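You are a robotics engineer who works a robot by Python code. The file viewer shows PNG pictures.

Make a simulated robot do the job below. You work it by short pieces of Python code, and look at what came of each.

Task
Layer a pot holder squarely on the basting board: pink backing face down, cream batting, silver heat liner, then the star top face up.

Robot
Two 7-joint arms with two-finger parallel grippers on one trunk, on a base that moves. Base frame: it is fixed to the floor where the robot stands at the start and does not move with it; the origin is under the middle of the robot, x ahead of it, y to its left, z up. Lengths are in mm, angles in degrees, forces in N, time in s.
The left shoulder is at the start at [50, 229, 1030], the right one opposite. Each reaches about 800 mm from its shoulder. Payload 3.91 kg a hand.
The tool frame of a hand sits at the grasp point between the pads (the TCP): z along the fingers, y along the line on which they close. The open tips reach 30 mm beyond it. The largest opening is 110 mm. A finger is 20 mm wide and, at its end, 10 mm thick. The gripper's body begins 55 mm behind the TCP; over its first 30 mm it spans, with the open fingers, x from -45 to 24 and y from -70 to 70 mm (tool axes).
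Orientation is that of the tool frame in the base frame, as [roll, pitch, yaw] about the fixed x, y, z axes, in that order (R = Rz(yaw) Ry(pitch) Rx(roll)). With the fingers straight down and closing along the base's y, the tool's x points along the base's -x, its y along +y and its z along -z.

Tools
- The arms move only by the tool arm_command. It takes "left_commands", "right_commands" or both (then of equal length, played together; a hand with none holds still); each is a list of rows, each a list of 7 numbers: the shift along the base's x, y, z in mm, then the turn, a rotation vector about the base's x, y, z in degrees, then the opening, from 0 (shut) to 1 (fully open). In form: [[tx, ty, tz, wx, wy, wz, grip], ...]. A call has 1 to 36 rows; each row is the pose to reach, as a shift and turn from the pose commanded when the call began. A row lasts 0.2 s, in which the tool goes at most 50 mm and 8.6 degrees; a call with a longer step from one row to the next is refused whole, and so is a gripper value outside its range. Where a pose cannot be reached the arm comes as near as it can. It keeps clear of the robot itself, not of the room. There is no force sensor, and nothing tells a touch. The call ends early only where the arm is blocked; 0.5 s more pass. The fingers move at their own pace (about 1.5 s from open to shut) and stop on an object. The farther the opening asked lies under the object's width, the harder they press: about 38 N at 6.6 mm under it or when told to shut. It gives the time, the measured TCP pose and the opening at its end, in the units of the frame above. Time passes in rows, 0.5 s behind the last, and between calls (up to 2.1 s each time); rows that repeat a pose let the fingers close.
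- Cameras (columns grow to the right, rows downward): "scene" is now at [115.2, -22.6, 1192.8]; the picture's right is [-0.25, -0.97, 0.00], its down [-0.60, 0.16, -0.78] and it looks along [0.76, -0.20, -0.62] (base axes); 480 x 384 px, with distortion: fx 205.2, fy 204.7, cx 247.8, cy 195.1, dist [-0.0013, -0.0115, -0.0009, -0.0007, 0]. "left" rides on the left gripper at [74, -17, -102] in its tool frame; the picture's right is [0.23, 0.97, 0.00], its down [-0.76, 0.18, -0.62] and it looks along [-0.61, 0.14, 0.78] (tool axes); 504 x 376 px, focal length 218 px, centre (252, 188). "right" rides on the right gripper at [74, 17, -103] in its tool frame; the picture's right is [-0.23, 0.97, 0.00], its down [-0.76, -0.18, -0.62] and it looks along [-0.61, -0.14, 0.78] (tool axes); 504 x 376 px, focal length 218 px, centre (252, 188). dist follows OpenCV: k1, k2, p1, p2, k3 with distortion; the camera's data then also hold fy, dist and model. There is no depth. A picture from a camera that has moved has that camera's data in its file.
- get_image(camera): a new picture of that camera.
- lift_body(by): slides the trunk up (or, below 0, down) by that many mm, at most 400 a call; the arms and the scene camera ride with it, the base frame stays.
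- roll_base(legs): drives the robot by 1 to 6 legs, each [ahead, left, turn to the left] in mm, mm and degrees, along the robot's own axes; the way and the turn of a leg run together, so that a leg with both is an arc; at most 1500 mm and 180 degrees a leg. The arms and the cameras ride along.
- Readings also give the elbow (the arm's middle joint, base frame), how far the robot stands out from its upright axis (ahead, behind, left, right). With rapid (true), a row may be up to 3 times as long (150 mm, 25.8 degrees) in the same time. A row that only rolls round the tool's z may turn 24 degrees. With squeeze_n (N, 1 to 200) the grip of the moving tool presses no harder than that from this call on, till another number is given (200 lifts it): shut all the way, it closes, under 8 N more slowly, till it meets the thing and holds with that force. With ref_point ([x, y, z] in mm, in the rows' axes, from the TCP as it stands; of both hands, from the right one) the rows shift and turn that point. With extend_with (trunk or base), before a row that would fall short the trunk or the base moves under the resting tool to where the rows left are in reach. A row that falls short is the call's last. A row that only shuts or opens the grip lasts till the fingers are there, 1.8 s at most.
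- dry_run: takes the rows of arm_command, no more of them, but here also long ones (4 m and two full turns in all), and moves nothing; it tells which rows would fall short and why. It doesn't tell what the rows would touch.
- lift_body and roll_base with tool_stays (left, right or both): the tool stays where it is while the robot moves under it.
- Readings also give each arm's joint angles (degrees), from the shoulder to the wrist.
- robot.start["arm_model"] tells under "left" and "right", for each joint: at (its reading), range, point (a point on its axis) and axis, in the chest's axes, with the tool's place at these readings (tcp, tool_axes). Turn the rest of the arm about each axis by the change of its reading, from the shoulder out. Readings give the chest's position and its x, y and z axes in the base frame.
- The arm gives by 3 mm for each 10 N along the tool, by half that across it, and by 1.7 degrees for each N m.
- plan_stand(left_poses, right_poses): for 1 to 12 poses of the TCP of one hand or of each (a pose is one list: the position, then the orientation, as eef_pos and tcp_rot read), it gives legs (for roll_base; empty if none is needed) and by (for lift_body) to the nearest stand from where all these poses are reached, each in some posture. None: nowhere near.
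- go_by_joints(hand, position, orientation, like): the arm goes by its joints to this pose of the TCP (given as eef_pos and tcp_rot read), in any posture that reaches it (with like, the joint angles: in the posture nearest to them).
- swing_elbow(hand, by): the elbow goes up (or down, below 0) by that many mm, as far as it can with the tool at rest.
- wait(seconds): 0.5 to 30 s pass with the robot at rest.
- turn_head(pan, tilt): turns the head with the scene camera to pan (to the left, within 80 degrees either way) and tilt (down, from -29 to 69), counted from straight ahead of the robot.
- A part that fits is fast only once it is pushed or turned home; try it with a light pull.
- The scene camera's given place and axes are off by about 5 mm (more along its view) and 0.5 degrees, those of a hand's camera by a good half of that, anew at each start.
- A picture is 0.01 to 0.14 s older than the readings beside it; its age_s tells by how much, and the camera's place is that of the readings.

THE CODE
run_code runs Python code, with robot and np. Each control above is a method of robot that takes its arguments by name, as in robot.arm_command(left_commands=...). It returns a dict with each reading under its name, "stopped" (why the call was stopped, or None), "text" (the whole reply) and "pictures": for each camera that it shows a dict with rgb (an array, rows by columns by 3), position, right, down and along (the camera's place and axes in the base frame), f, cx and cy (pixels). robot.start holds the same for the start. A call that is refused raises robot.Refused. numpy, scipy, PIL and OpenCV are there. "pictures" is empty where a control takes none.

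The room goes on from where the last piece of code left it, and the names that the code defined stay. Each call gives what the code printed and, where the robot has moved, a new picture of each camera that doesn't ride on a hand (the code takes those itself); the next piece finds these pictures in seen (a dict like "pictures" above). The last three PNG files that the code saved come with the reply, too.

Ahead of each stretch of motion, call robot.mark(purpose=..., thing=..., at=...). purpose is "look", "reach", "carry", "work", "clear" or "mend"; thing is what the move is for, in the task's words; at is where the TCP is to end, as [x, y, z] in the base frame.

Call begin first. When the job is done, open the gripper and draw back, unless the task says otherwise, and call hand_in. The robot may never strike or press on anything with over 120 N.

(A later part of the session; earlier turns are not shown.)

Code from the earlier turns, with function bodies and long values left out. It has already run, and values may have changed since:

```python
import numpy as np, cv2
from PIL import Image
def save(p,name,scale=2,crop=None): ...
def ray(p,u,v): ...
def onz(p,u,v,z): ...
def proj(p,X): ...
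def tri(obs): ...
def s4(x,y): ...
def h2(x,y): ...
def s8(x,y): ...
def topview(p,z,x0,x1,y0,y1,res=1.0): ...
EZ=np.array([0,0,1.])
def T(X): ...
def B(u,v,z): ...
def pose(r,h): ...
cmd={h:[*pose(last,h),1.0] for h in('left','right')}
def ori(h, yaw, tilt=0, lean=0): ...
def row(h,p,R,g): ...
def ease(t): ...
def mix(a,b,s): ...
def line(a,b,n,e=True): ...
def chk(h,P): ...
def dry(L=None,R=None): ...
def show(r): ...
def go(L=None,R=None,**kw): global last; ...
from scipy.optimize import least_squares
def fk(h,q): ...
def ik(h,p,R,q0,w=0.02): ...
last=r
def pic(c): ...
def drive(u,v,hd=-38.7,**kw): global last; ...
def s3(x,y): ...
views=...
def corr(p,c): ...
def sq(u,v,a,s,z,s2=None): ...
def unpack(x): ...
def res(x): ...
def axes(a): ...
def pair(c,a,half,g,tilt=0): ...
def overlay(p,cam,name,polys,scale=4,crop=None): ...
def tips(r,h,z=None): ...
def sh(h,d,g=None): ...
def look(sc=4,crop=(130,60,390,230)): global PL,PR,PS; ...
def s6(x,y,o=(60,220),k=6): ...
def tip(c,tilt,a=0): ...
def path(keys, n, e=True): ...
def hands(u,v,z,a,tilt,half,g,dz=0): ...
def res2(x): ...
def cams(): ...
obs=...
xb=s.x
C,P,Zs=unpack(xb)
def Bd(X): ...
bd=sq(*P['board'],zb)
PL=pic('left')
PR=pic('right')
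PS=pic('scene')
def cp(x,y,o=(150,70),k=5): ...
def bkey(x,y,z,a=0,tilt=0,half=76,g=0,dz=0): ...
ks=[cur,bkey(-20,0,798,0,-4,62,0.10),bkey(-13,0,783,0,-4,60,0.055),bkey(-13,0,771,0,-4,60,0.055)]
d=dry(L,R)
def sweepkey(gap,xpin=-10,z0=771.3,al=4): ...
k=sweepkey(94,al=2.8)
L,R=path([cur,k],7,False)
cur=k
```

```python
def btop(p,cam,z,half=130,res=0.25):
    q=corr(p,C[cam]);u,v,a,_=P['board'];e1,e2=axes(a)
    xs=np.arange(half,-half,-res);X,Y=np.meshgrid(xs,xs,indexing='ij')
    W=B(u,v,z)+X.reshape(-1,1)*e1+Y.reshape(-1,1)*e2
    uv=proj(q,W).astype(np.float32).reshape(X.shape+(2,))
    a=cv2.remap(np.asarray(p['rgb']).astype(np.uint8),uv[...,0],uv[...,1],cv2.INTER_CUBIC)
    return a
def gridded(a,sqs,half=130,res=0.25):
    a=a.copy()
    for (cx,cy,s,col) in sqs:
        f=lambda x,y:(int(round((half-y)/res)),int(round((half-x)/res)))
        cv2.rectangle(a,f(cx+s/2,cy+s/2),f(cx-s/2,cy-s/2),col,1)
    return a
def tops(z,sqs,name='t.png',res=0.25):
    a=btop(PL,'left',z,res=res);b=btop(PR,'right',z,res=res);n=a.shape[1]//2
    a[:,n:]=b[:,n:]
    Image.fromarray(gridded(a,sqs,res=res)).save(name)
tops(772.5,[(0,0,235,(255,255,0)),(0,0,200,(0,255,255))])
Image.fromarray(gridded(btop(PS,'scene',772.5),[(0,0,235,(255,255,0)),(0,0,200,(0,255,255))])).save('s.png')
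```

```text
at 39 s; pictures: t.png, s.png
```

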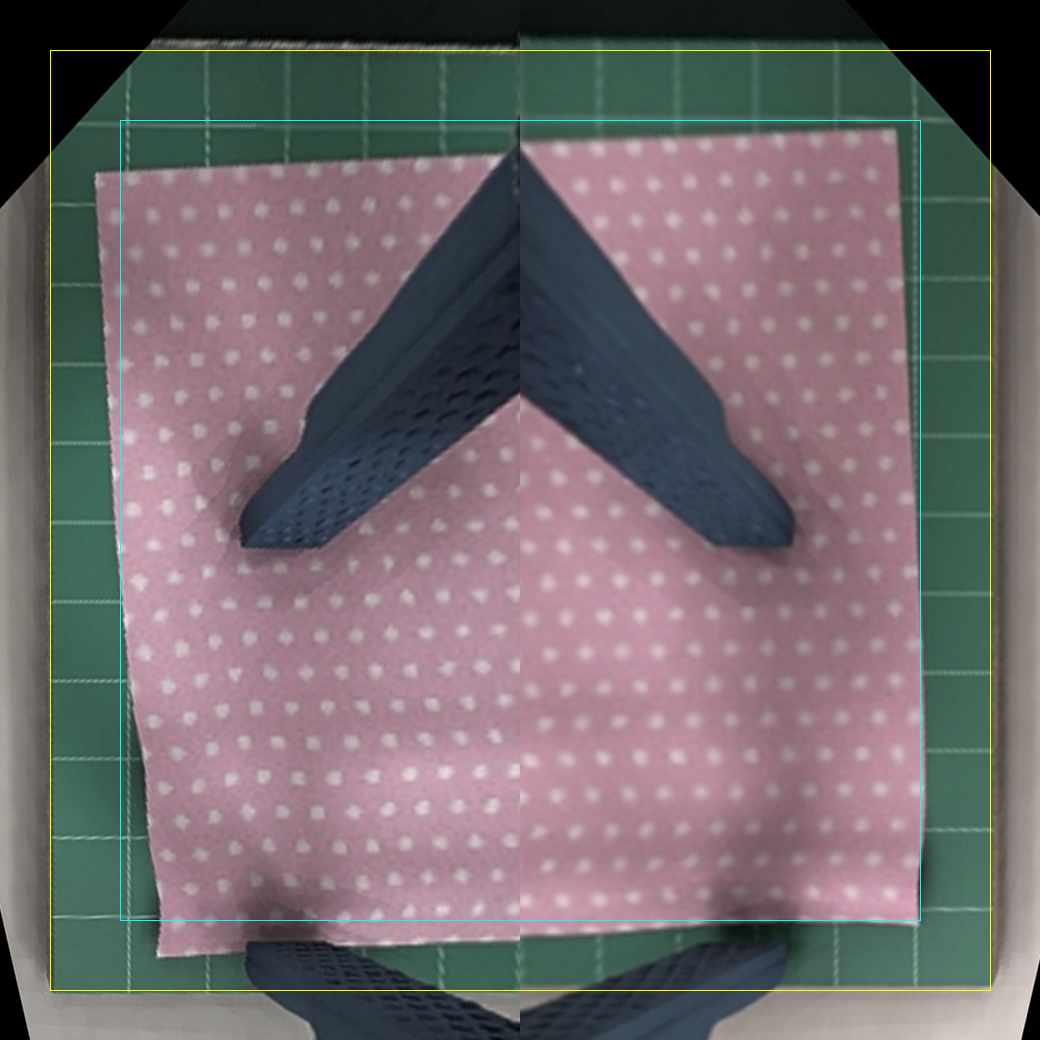

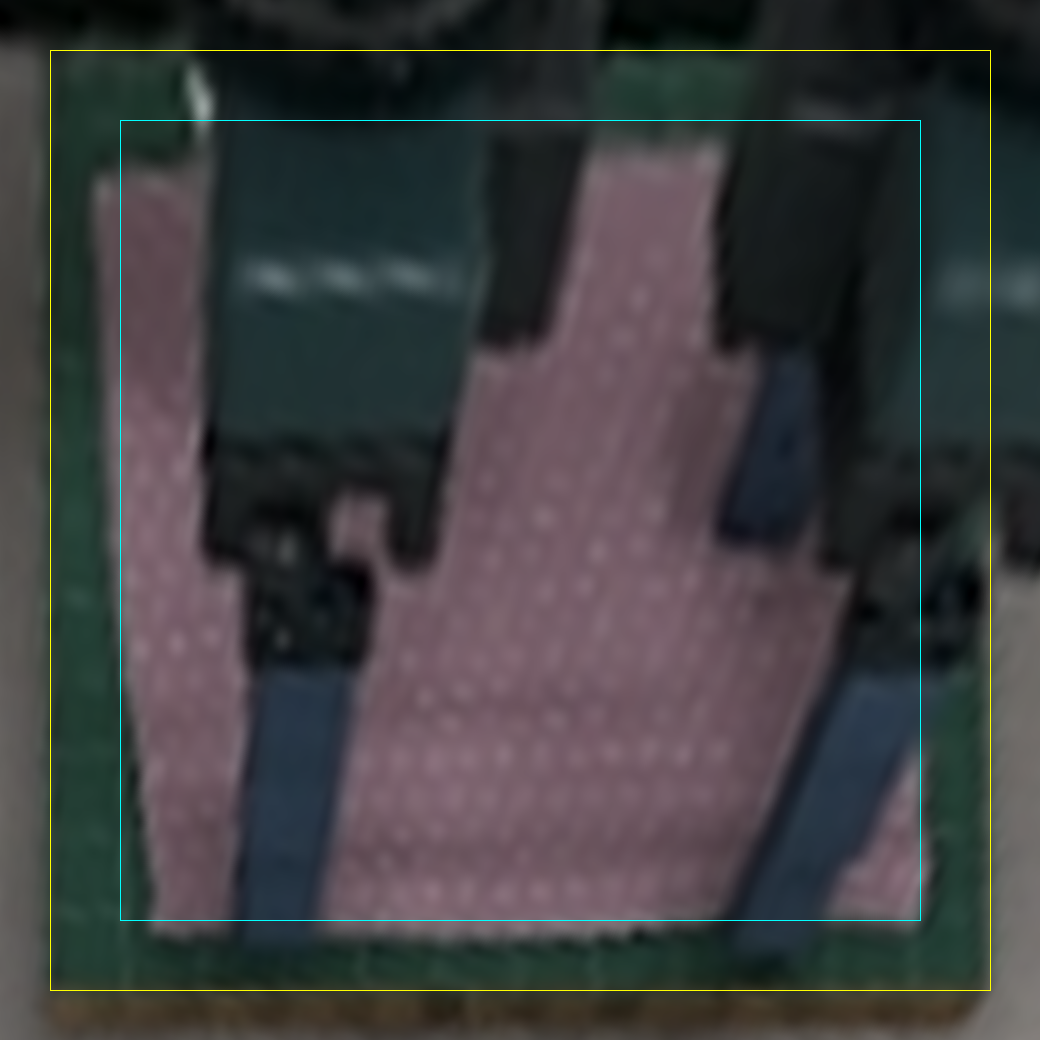

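```python
k=list(cur);e1,e2=axes(P['board'][2]);k[0]+=5;k[1]+=0.3;k[3]-=2.8
L,R=path([cur,k],3)
robot.mark(purpose='work',thing='pink backing',at=L[-1][0].tolist())
r=go(L,R);cur=k
PL=pic('left');PR=pic('right');PS=pic('scene')
tops(772.5,[(0,0,235,(255,255,0)),(0,0,200,(0,255,255))])
```

```text
left T [270.3  53.5 805. ] cmdT [269.   53.4 803.4] rot err 0.6 gap 93.6 q [81.2, -4.8, -82.4, 53.9, 79.8, -92.8, -33.6] elb [101. 297. 994.]
right T [264.4 -66.9 804.9] cmdT [265.5 -66.6 803.4] rot err 0.73 gap 93.8 q [83.6, 35.6, -87.8, 84.7, 86.7, -89.2, -39.3] elb [  59. -280. 1008.]
stopped None clock 40.1 base [347.3, 124.8, -38.7] chest z 1036.2
at 40 s; pictures: scene, t.png
```

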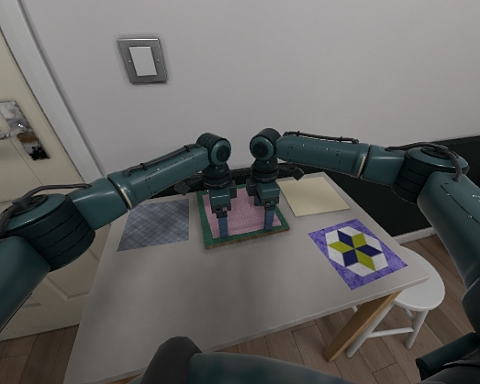

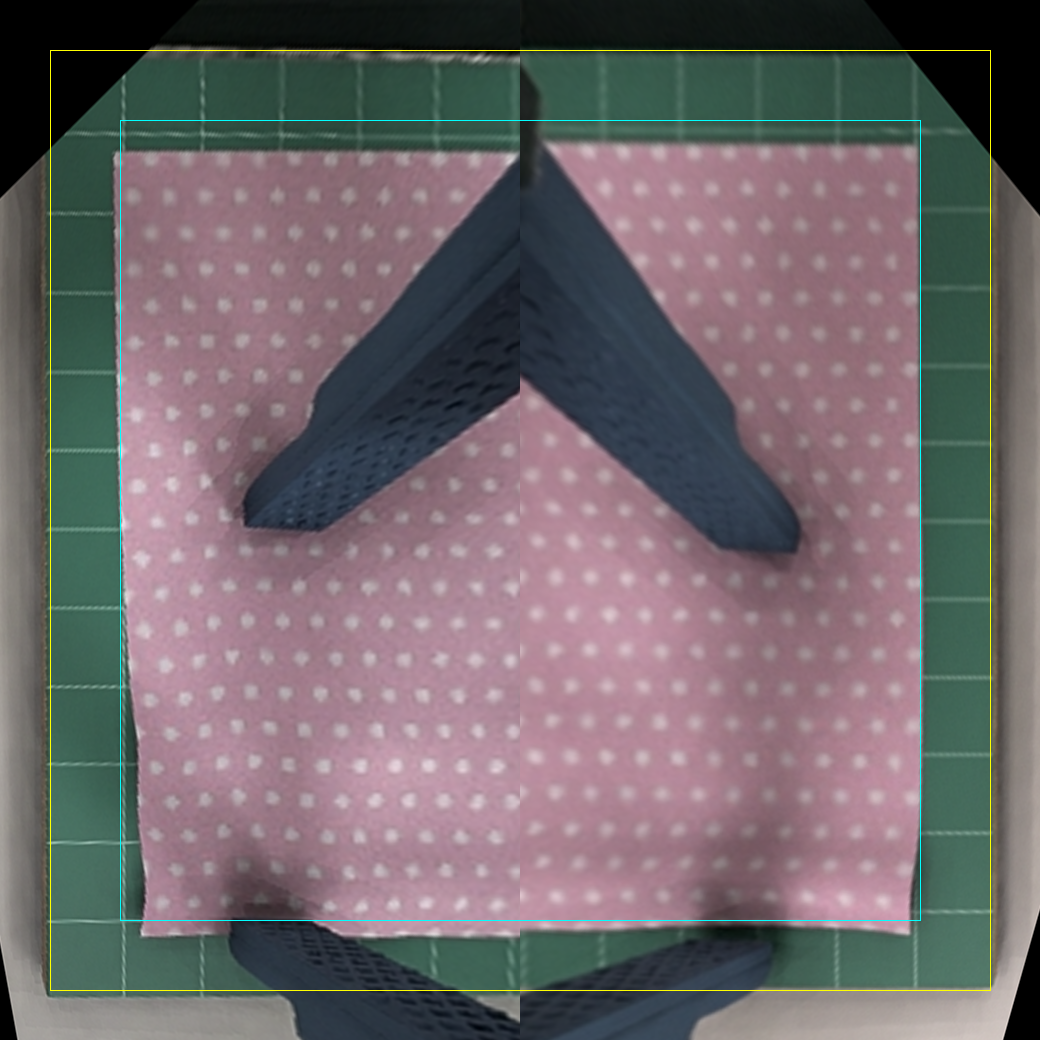

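```python
ks=[cur,[cur[0],cur[1],792,cur[3],-2,60,0.80,0],[262,-12,850,-3,0,68,0.45,0]]
L,R=path(ks,7)
robot.mark(purpose='clear',thing='pink backing',at=L[-1][0].tolist())
r=go(L,R);cur=ks[-1]
PL=pic('left');PR=pic('right');PS=pic('scene')
tops(772.5,[(0,0,235,(255,255,0)),(0,0,200,(0,255,255))])
save(PS,'s.png',8,(180,150,310,260))
look(4,(130,40,400,215))
```

```text
left T [266.3  56.1 879.9] cmdT [265.6  55.9 880. ] rot err 0.17 gap 49.4 q [87.3, -3.2, -78.1, 58.8, 81.4, -99.0, -31.9] elb [ 108.  308. 1025.]
right T [257.9 -80.  880. ] cmdT [258.4 -79.9 880. ] rot err 0.47 gap 50.0 q [90.5, 39.0, -84.8, 88.8, 90.4, -95.8, -36.8] elb [  52. -296. 1041.]
stopped None clock 42.0 base [347.3, 124.8, -38.7] chest z 1036.8
at 42 s; pictures: scene, t.png, s.png, h.png
```

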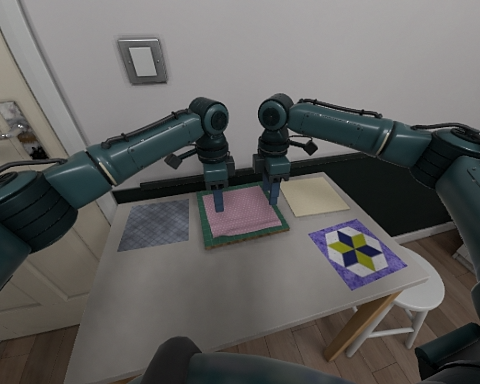

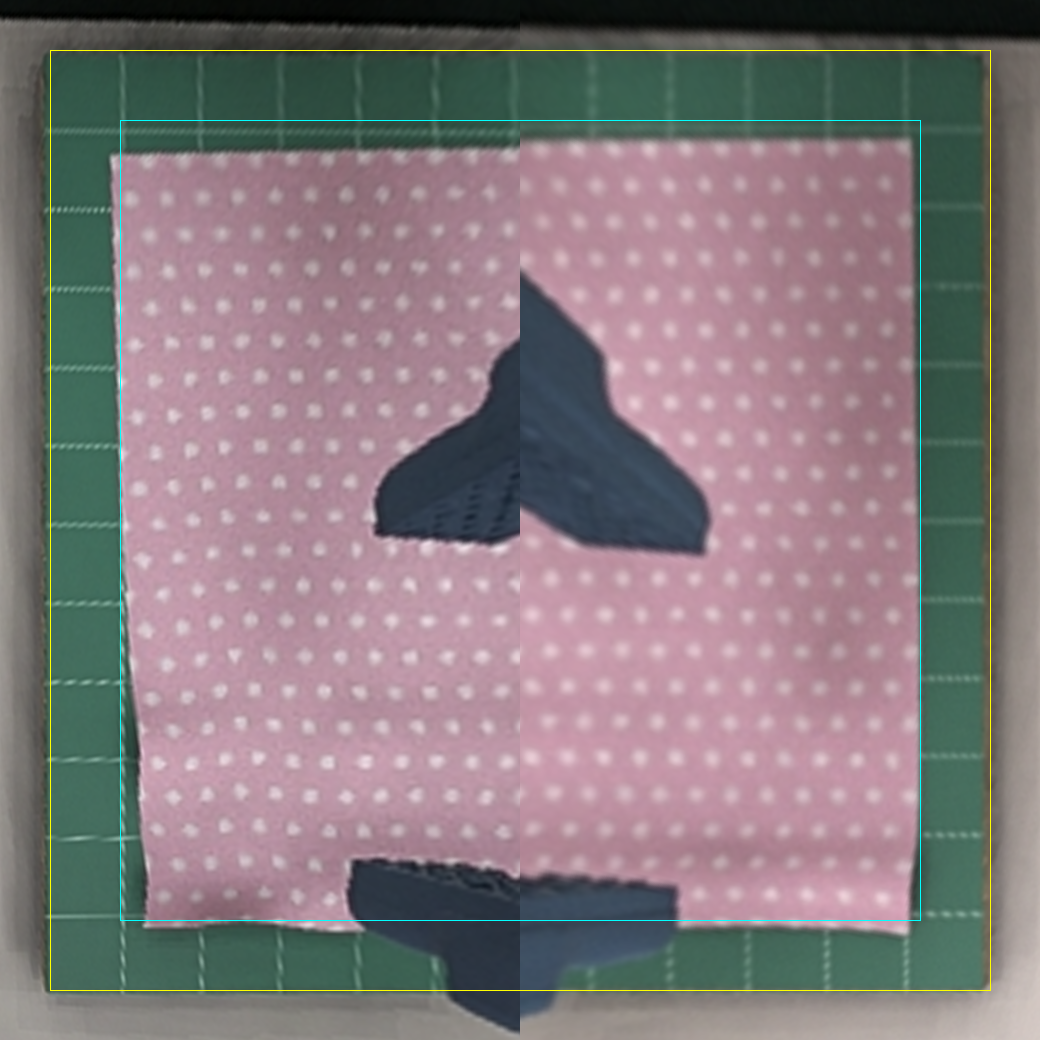

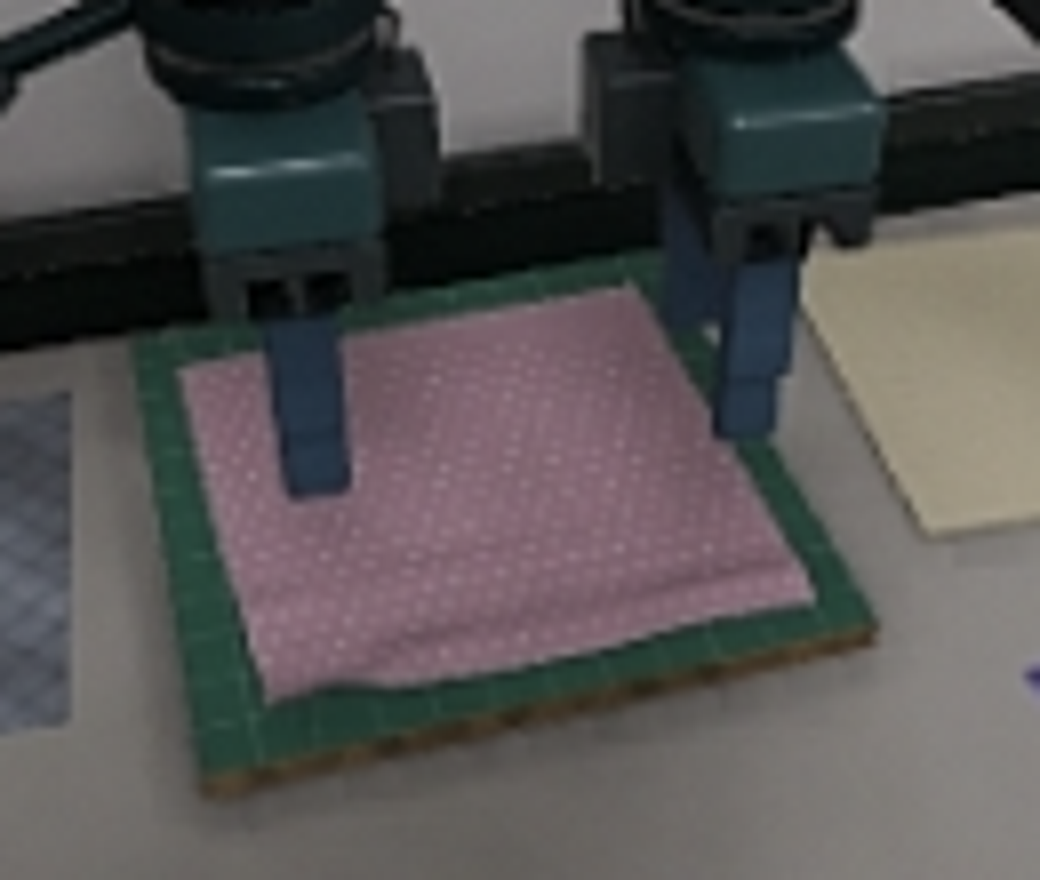

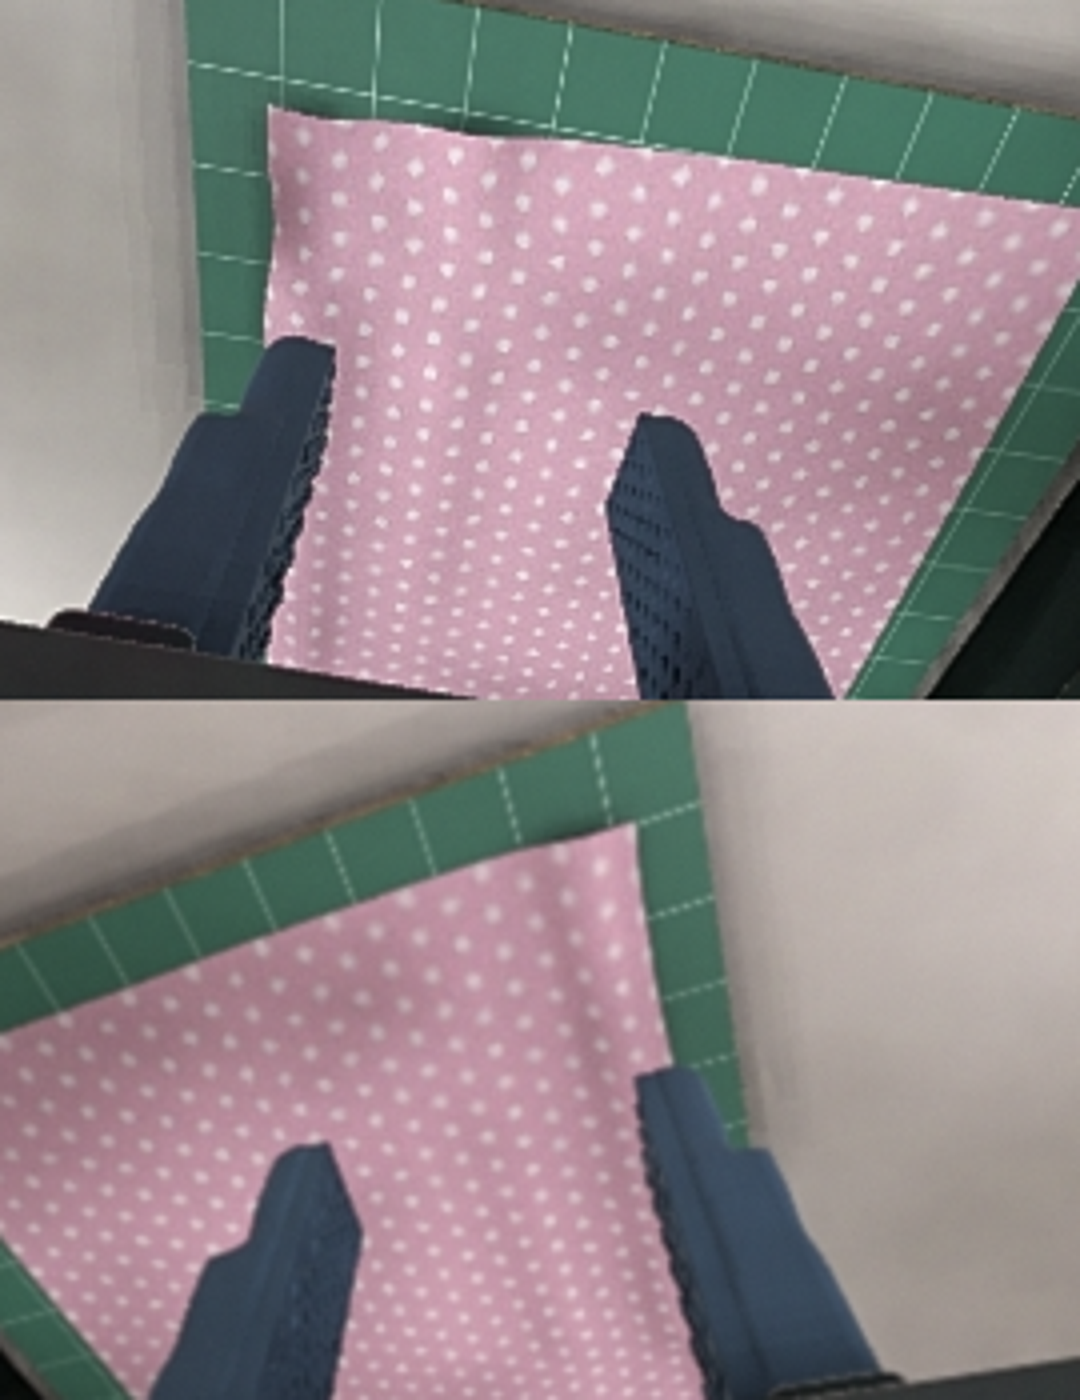

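```python
robot.mark(purpose='reach',thing='cream batting',at=B(265,-185,880).tolist())
r=drive(-248,-120)
PL=pic('left');PR=pic('right');PS=pic('scene')
cr=sq(*P['cream'],Zs['cream'])
overlay(PL,'left','l.png',[(cr,(255,0,0))],2)
overlay(PR,'right','r.png',[(cr,(255,0,0))],2)
overlay(PS,'scene','s.png',[(cr,(255,0,0)),(bd,(255,255,0))],4,(60,130,360,340))
```

```text
leg [3.004316722406031, -233.86203487869898, 0.0]
left T [ 269.4 -175.8  878.9] cmdT [ 269.4 -175.8  878.9] rot err 0.0 gap 49.4 q [87.3, -3.2, -78.2, 58.8, 81.4, -99.0, -31.8] elb [ 110.   73. 1026.]
right T [ 260.6 -313.3  880.2] cmdT [ 260.6 -313.3  880.2] rot err 0.0 gap 50.0 q [90.5, 39.0, -84.8, 88.8, 90.4, -95.8, -36.8] elb [  54. -527. 1044.]
stopped None clock 44.7 base [204.4, -55.5, -39.0] chest z 1037.9
base T [-249.8 -116.2    0. ] -39.0
at 45 s; pictures: scene, l.png, r.png, s.png
```

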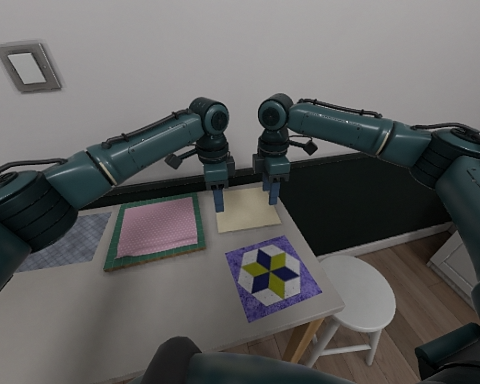

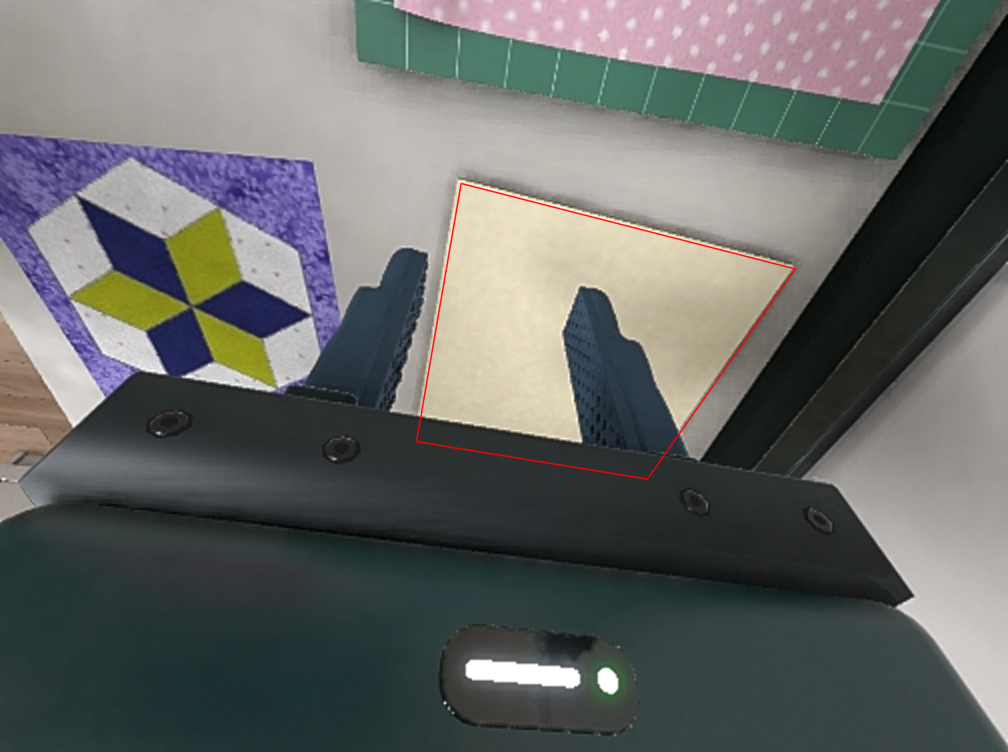

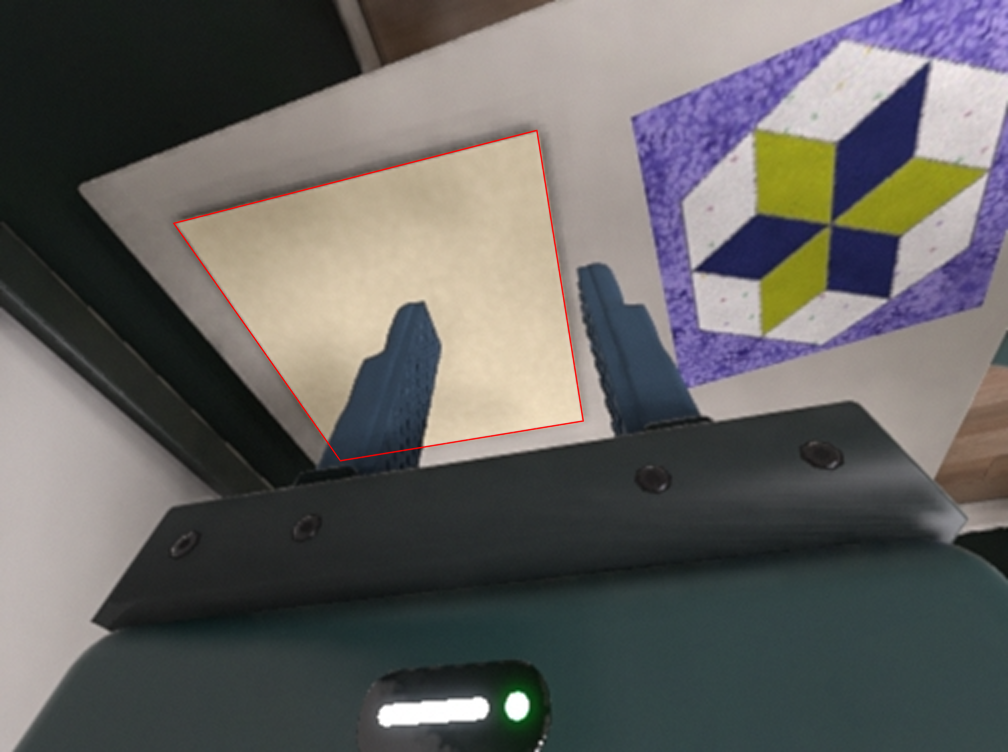

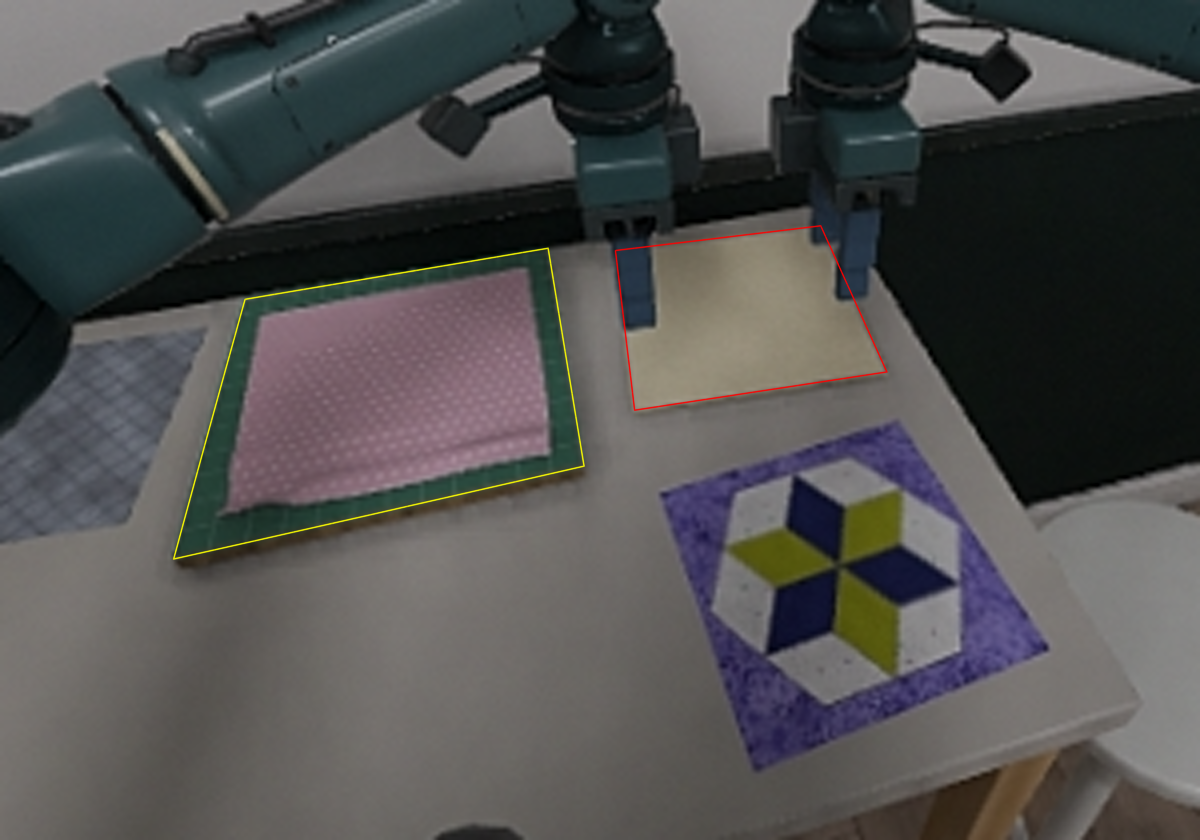

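```python
views['L6']=('left',PL);views['R6']=('right',PR);views['S6']=('scene',PS)
obs+=[('L6','cream',0,h2(459,181)),('L6','cream',3,h2(795,268)),('L6','star',3,h2(314,162)),('L6','board',1,h2(357,61)),('L6','board',2,h2(894,160)),
('R6','cream',1,h2(537,130)),('R6','cream',2,h2(173,223)),('R6','cream',0,h2(584,421)),('R6','star',2,h2(631,118)),('R6','star',0,h2(984,306))]
o=(60,130)
obs+=[('S6','star',i,s6(*c,o,4)) for i,c in enumerate([(756,772),(1050,649),(897,421),(659,492)])]+[('S6','cream',0,s6(634,410,o,4)),('S6','cream',1,s6(886,371,o,4))]
s=least_squares(res2,xb,loss='soft_l1');xb=s.x
Pb=P['board'].copy()
C,P,Zs=unpack(xb);print({k:v.round(2).tolist() for k,v in C.items()});print({k:v.round(1).tolist() for k,v in P.items()},Zs)
def pkey(name,s,z,half,g,tilt=0):
    u,v,a,sz=P[name];e1,e2=axes(a);p=T(B(u,v,z)-e1*(sz/2-s));return [p[0],p[1],z,a,tilt,half,g,0]
def curkey(a,tilt,half,g):
    m=T((cmd['left'][0]+cmd['right'][0])/2);t=np.radians(tilt)
    return [m[0]+30*np.sin(t),m[1],m[2]-30*np.cos(t),a,tilt,half,g,0]
cur=curkey(-3.3,0,68,.45);print(cur)
ks=[cur,pkey('cream',34,790,68,0.40),pkey('cream',34,761.3,68,0.40)]
L,R=path(ks,9);print(chk('left',L),chk('right',R));d=dry(L,R)
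if 'every row' in d['text']:
    robot.mark(purpose='reach',thing='cream batting',at=L[-1][0].tolist())
    r=go(L,R);cur=ks[-1]
    look(5,(150,70,360,200))
```

```text
{'scene': [2.82, 1.62, -2.0, -0.49, 0.46, 0.16], 'left': [0.81, 4.65, 1.94, -0.05, 0.14, 0.18], 'right': [-0.75, 0.51, 0.89, -0.34, 0.18, 0.09]}
{'pink': [101.3, 237.6, 3.3, 198.2], 'silver': [333.4, 233.5, -3.0, 177.2], 'board': [317.2, -6.4, 1.1, 234.3], 'cream': [331.5, -262.0, -3.7, 182.8], 'star': [100.9, -262.6, 5.3, 170.4]} {'pink': np.float64(760.6709449963222), 'silver': np.float64(760.6709449963222), 'star': np.float64(760.6709449963222), 'board': np.float64(771.8220859980066), 'cream': np.float64(764.4296191104046)}
[np.float64(264.99546807203166), np.float64(-244.56188255998697), np.float64(849.55), -3.3, 0, 68, 0.45, 0]
(np.float64(14.865103921790187), np.float64(0.36519859333926946)) (np.float64(14.84830401698372), np.float64(0.32256859572394364))
every row is in reach
left T [ 278.1 -190.8  794.2] cmdT [ 278.7 -190.4  791.3] rot err 0.11 gap 41.9 q [79.5, -7.4, -81.7, 50.9, 75.8, -90.8, -36.0] elb [102.  50. 983.]
right T [ 270.9 -326.3  792.6] cmdT [ 269.8 -326.2  791.3] rot err 0.21 gap 43.9 q [81.6, 39.2, -87.2, 85.8, 83.6, -87.1, -39.6] elb [  48. -530. 1000.]
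stopped None clock 47.0 base [204.2, -55.8, -39.0] chest z 1037.2
at 47 s; pictures: scene, h.png
```

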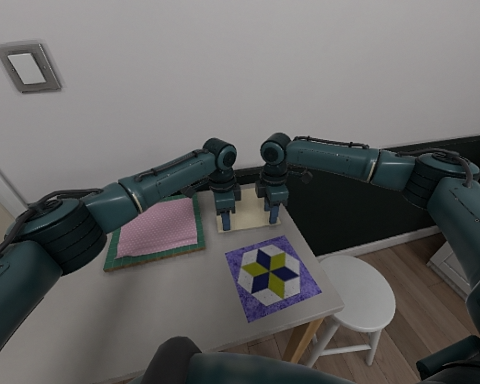

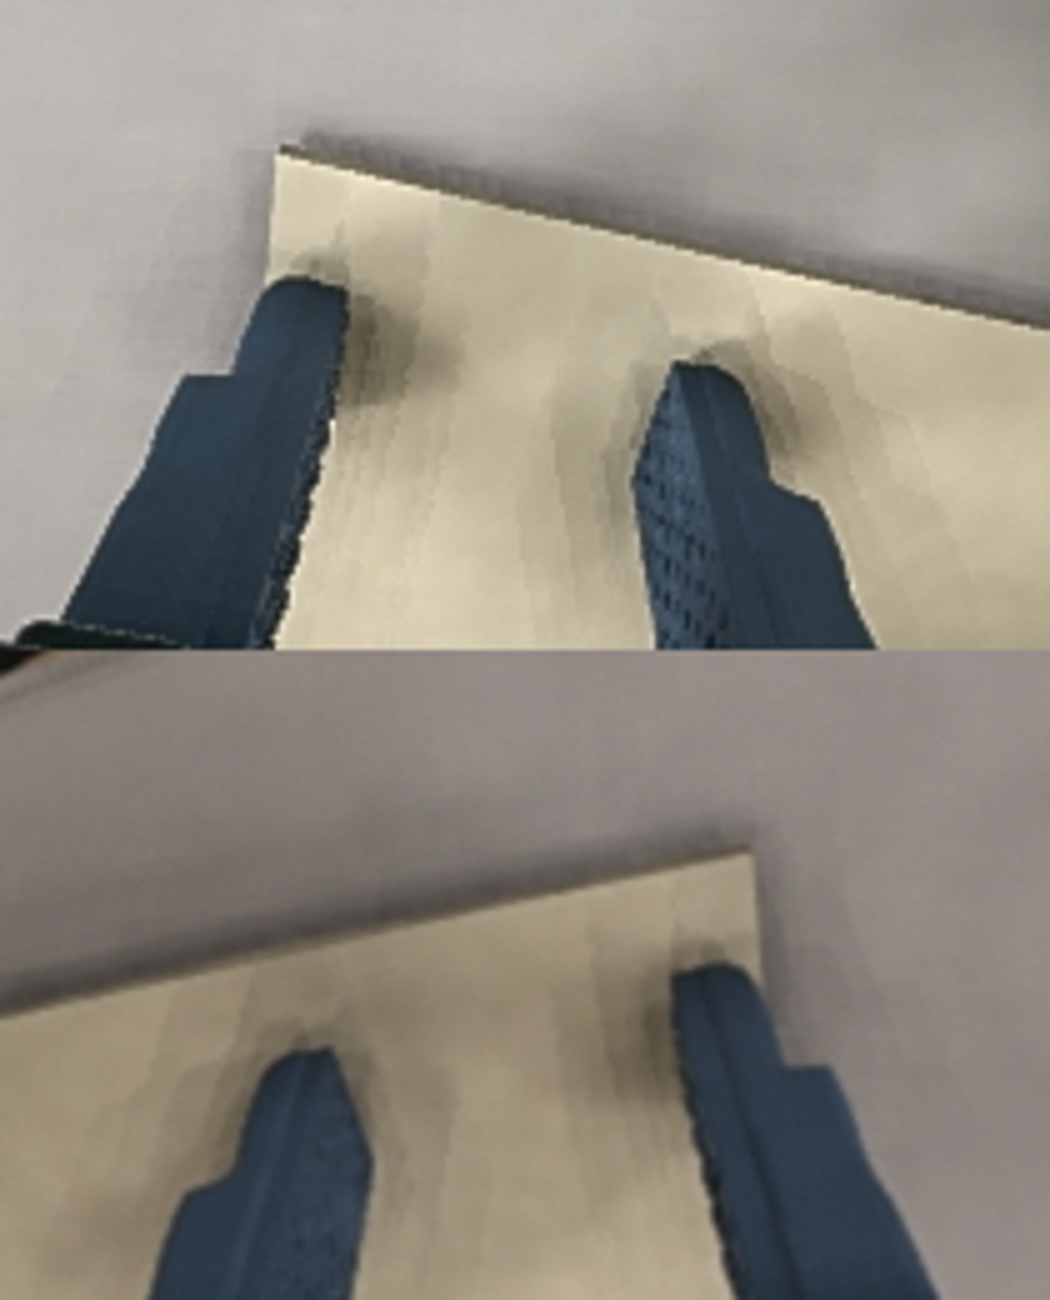

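```python
k=list(cur);k[6]=0.15
L,R=path([cur,k],3,False)
robot.mark(purpose='work',thing='cream batting',at=L[-1][0].tolist())
r=go(L,R);cur=k
look(7,(185,80,330,180))
save(PS,'s.png',8,(190,160,320,250))
```

```text
left T [ 278.  -191.3  794.2] cmdT [ 278.7 -190.4  791.3] rot err 0.3 gap 15.9 q [79.4, -7.2, -81.7, 51.3, 75.6, -90.7, -35.9] elb [105.  51. 983.]
right T [ 270.5 -325.9  792.8] cmdT [ 269.8 -326.2  791.3] rot err 0.42 gap 15.6 q [81.5, 39.4, -87.1, 86.1, 83.6, -86.8, -39.6] elb [  50. -528. 1000.]
stopped None clock 49.3 base [204.2, -55.8, -39.0] chest z 1037.2
at 49 s; pictures: scene, h.png, s.png
```

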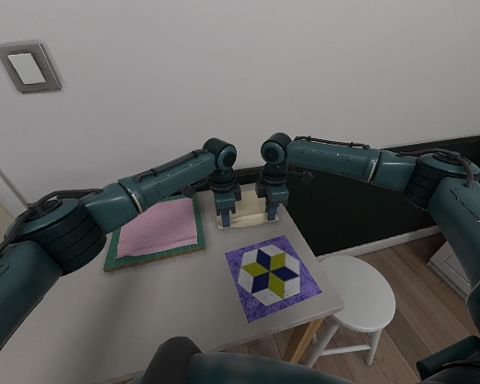

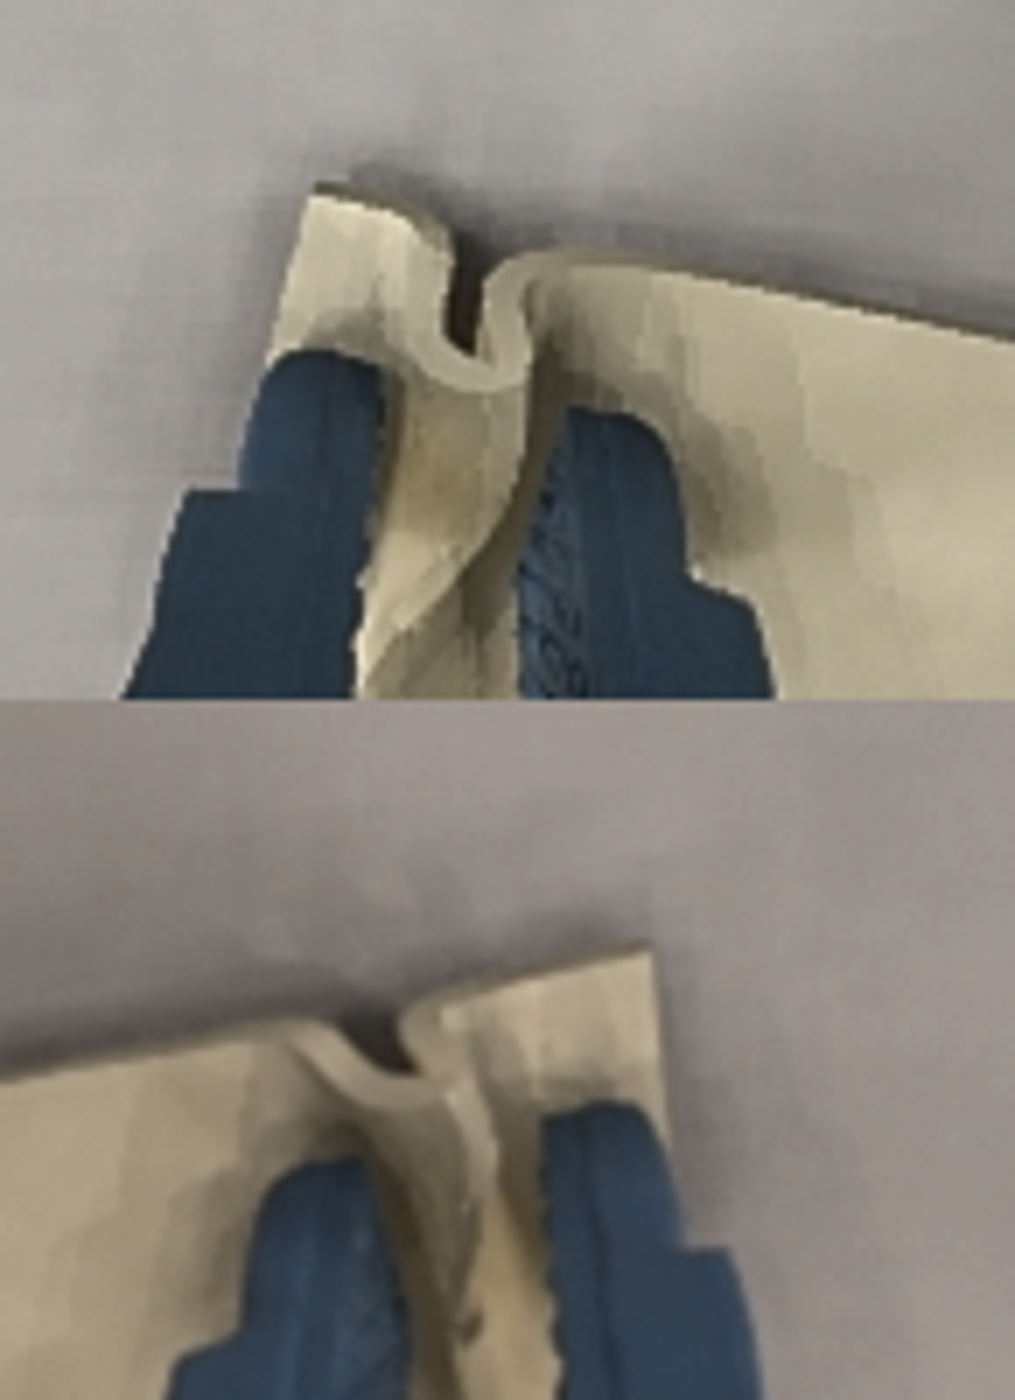

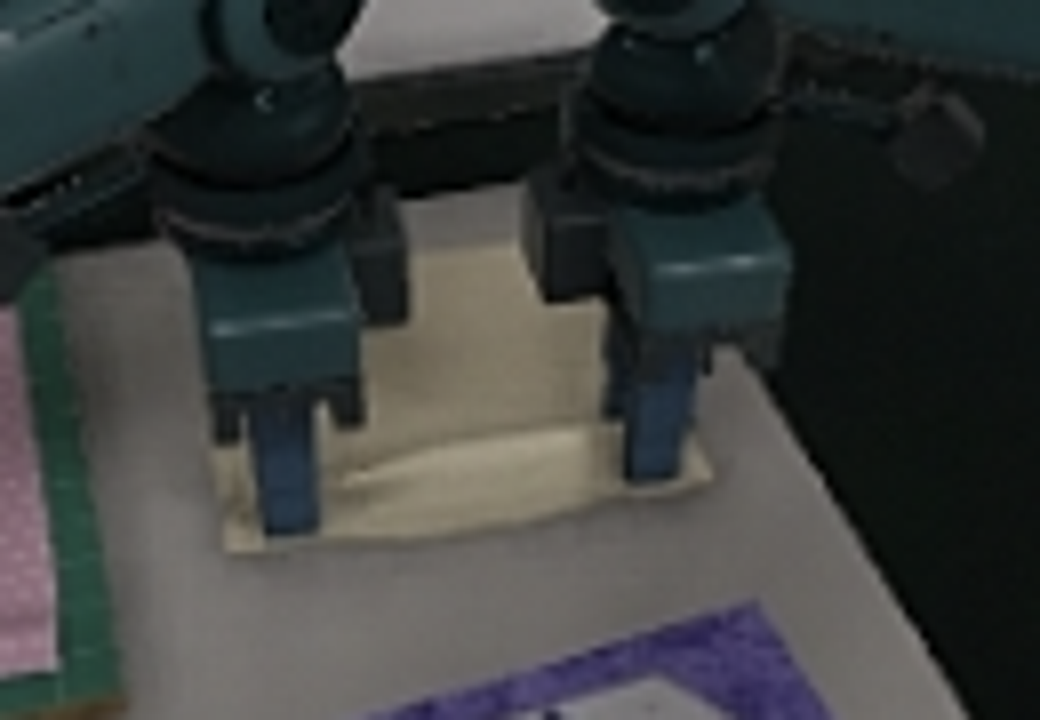

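```python
k=list(cur);k[6]=0.04;k[2]+=0.5
L,R=path([cur,k],3,False)
r=go(L,R);cur=k
look(7,(185,80,330,180))
qs,ql_,qr_=cams()
save(PL,'l.png',3,(150,40,480,260));save(PR,'r.png',3,(24,40,354,260))
```

```text
left T [ 279.3 -191.6  794. ] cmdT [ 278.7 -190.4  791.8] rot err 0.19 gap 5.4 q [79.4, -7.4, -81.4, 50.7, 75.8, -90.8, -36.5] elb [102.  50. 984.]
right T [ 270.5 -326.4  792.8] cmdT [ 269.8 -326.2  791.8] rot err 0.15 gap 6.1 q [81.4, 39.4, -86.9, 86.0, 83.6, -87.1, -39.7] elb [  50. -528. 1000.]
stopped None clock 52.9 base [204.2, -55.8, -39.0] chest z 1037.2
at 53 s; pictures: scene, h.png, l.png, r.png
```

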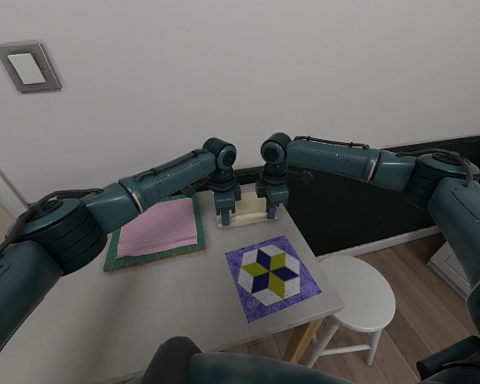

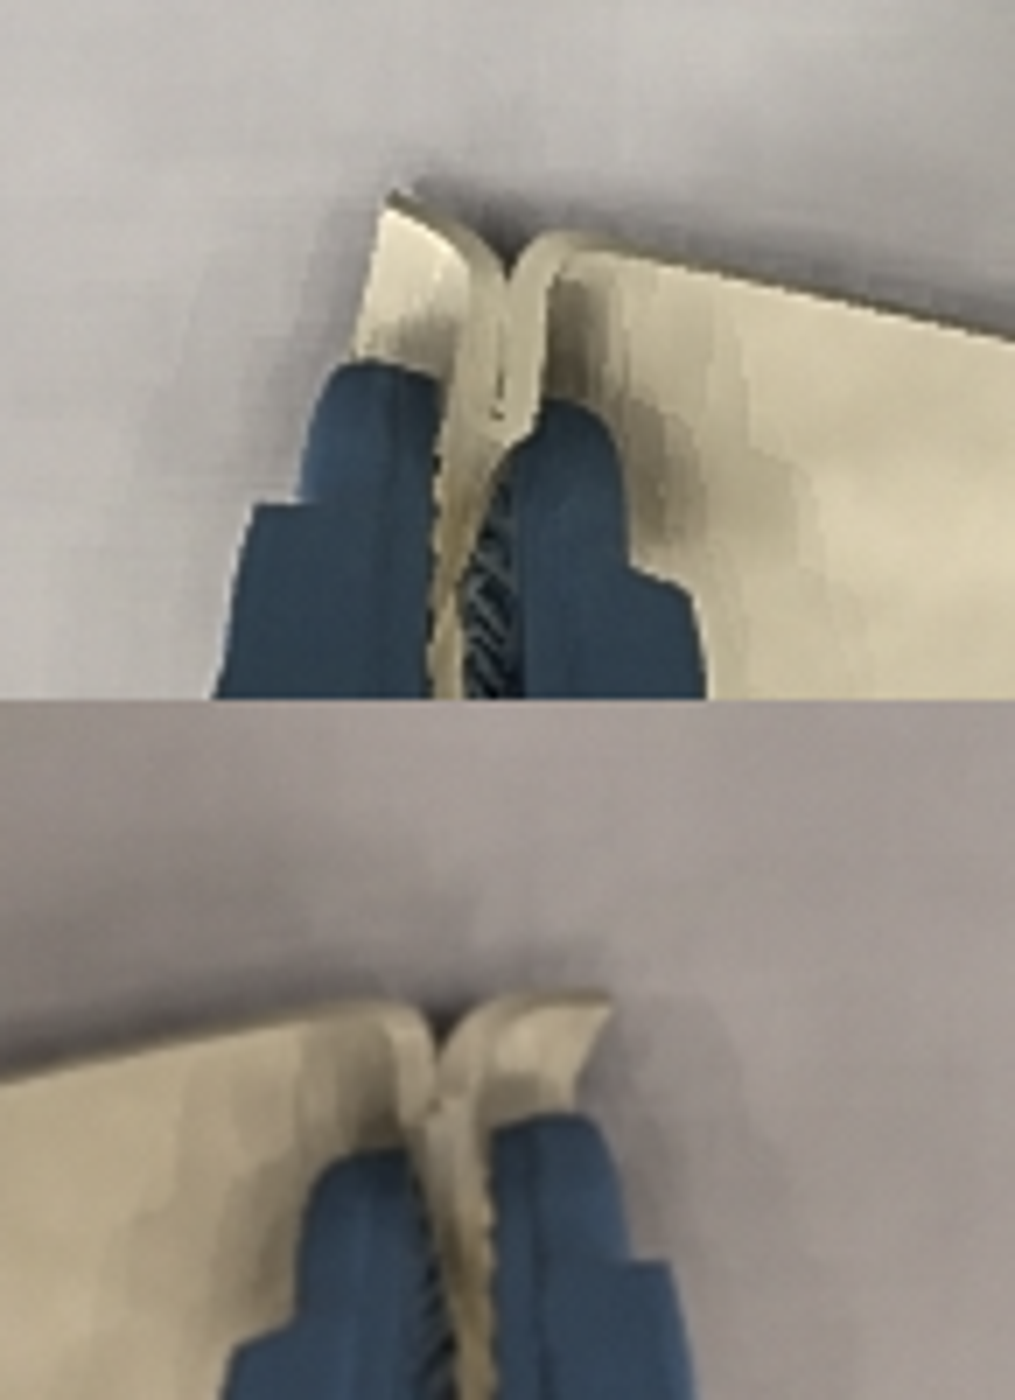

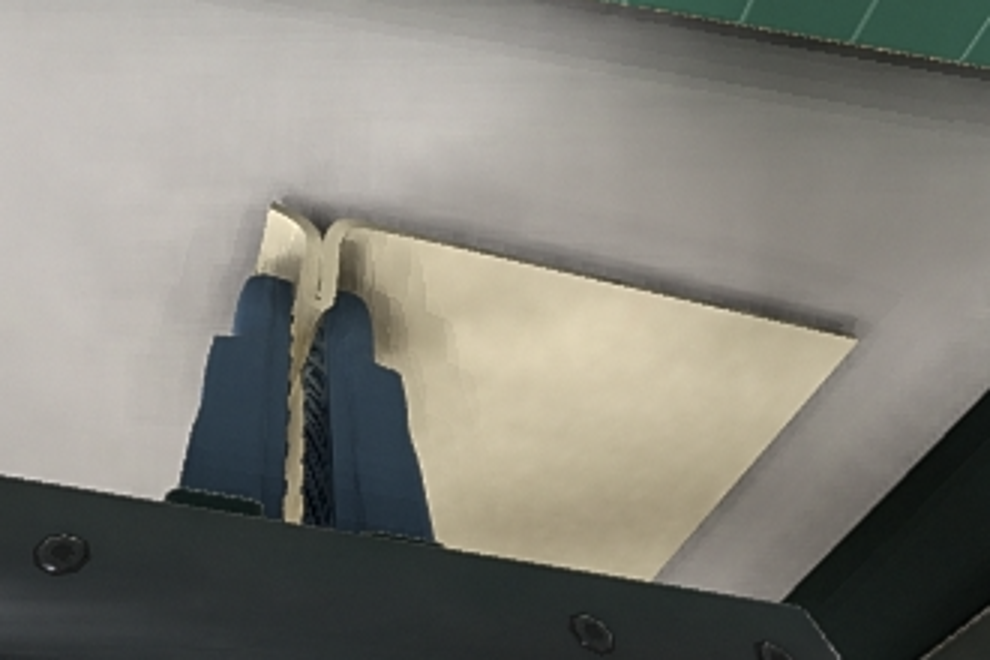

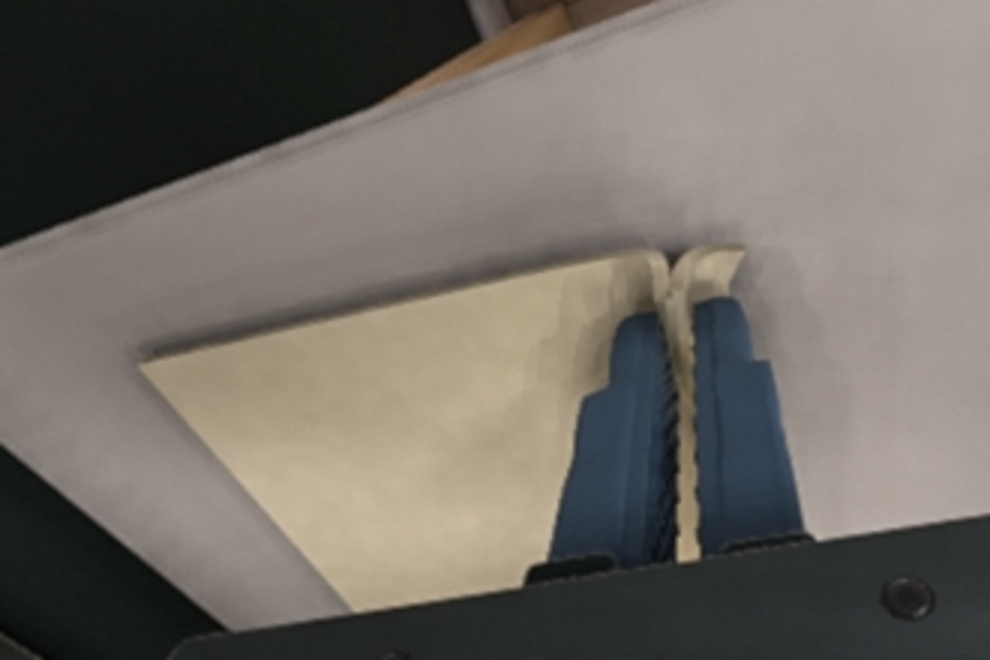

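```python
def rel(X):
    pl=pose(last,'left')[0];pr=pose(last,'right')[0];m=(pl+pr)/2;e2=(pl-pr)*[1,1,0];e2/=np.linalg.norm(e2);e1=np.cross(e2,EZ)
    return np.array([(X-m)@e1,(X-m)@e2]).round(1)
print('far corners rel hands',rel(onz(ql_,*cp(858,340,(150,40),3),764)),rel(onz(qr_,*cp(138,365,(24,40),3),764)))
ks=[cur,[278,-258,800,-3.7,3,68,.04,0],[300,-255,880,-3.2,15,68,.04,0],[335,-205,928,-2,28,68,.04,0],bkey(88,0.5,930,0.7,45,68,.04)]
L,R=path(ks,24);print(chk('left',L),chk('right',R));d=dry(L,R)
if 'every row' in d['text']:
    robot.mark(purpose='carry',thing='cream batting',at=L[-1][0].tolist())
    r=go(L,R);cur=ks[-1]
    look(2,(0,0,504,280));save(PS,'s.png',6,(60,110,240,280))
```

```text
far corners rel hands [124.6  91.8] [126.9 -90.2]
(np.float64(26.60022360245589), np.float64(4.395917009946625)) (np.float64(26.94036276130017), np.float64(4.395917009946625))
every row is in reach
left T [381.6  61.7 951.8] cmdT [381.8  63.1 951.2] rot err 0.02 gap 5.5 q [89.7, 38.3, -81.2, 92.2, 52.3, -73.4, -31.3] elb [  56.  286. 1041.]
right T [385.8 -72.8 951.5] cmdT [386.1 -72.8 951.2] rot err 0.4 gap 4.6 q [93.8, 2.3, -87.0, 67.7, 51.5, -74.9, -22.0] elb [ 109. -341. 1064.]
stopped None clock 58.5 base [204.2, -55.8, -39.0] chest z 1039.8
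at 59 s; pictures: scene, h.png, s.png
```

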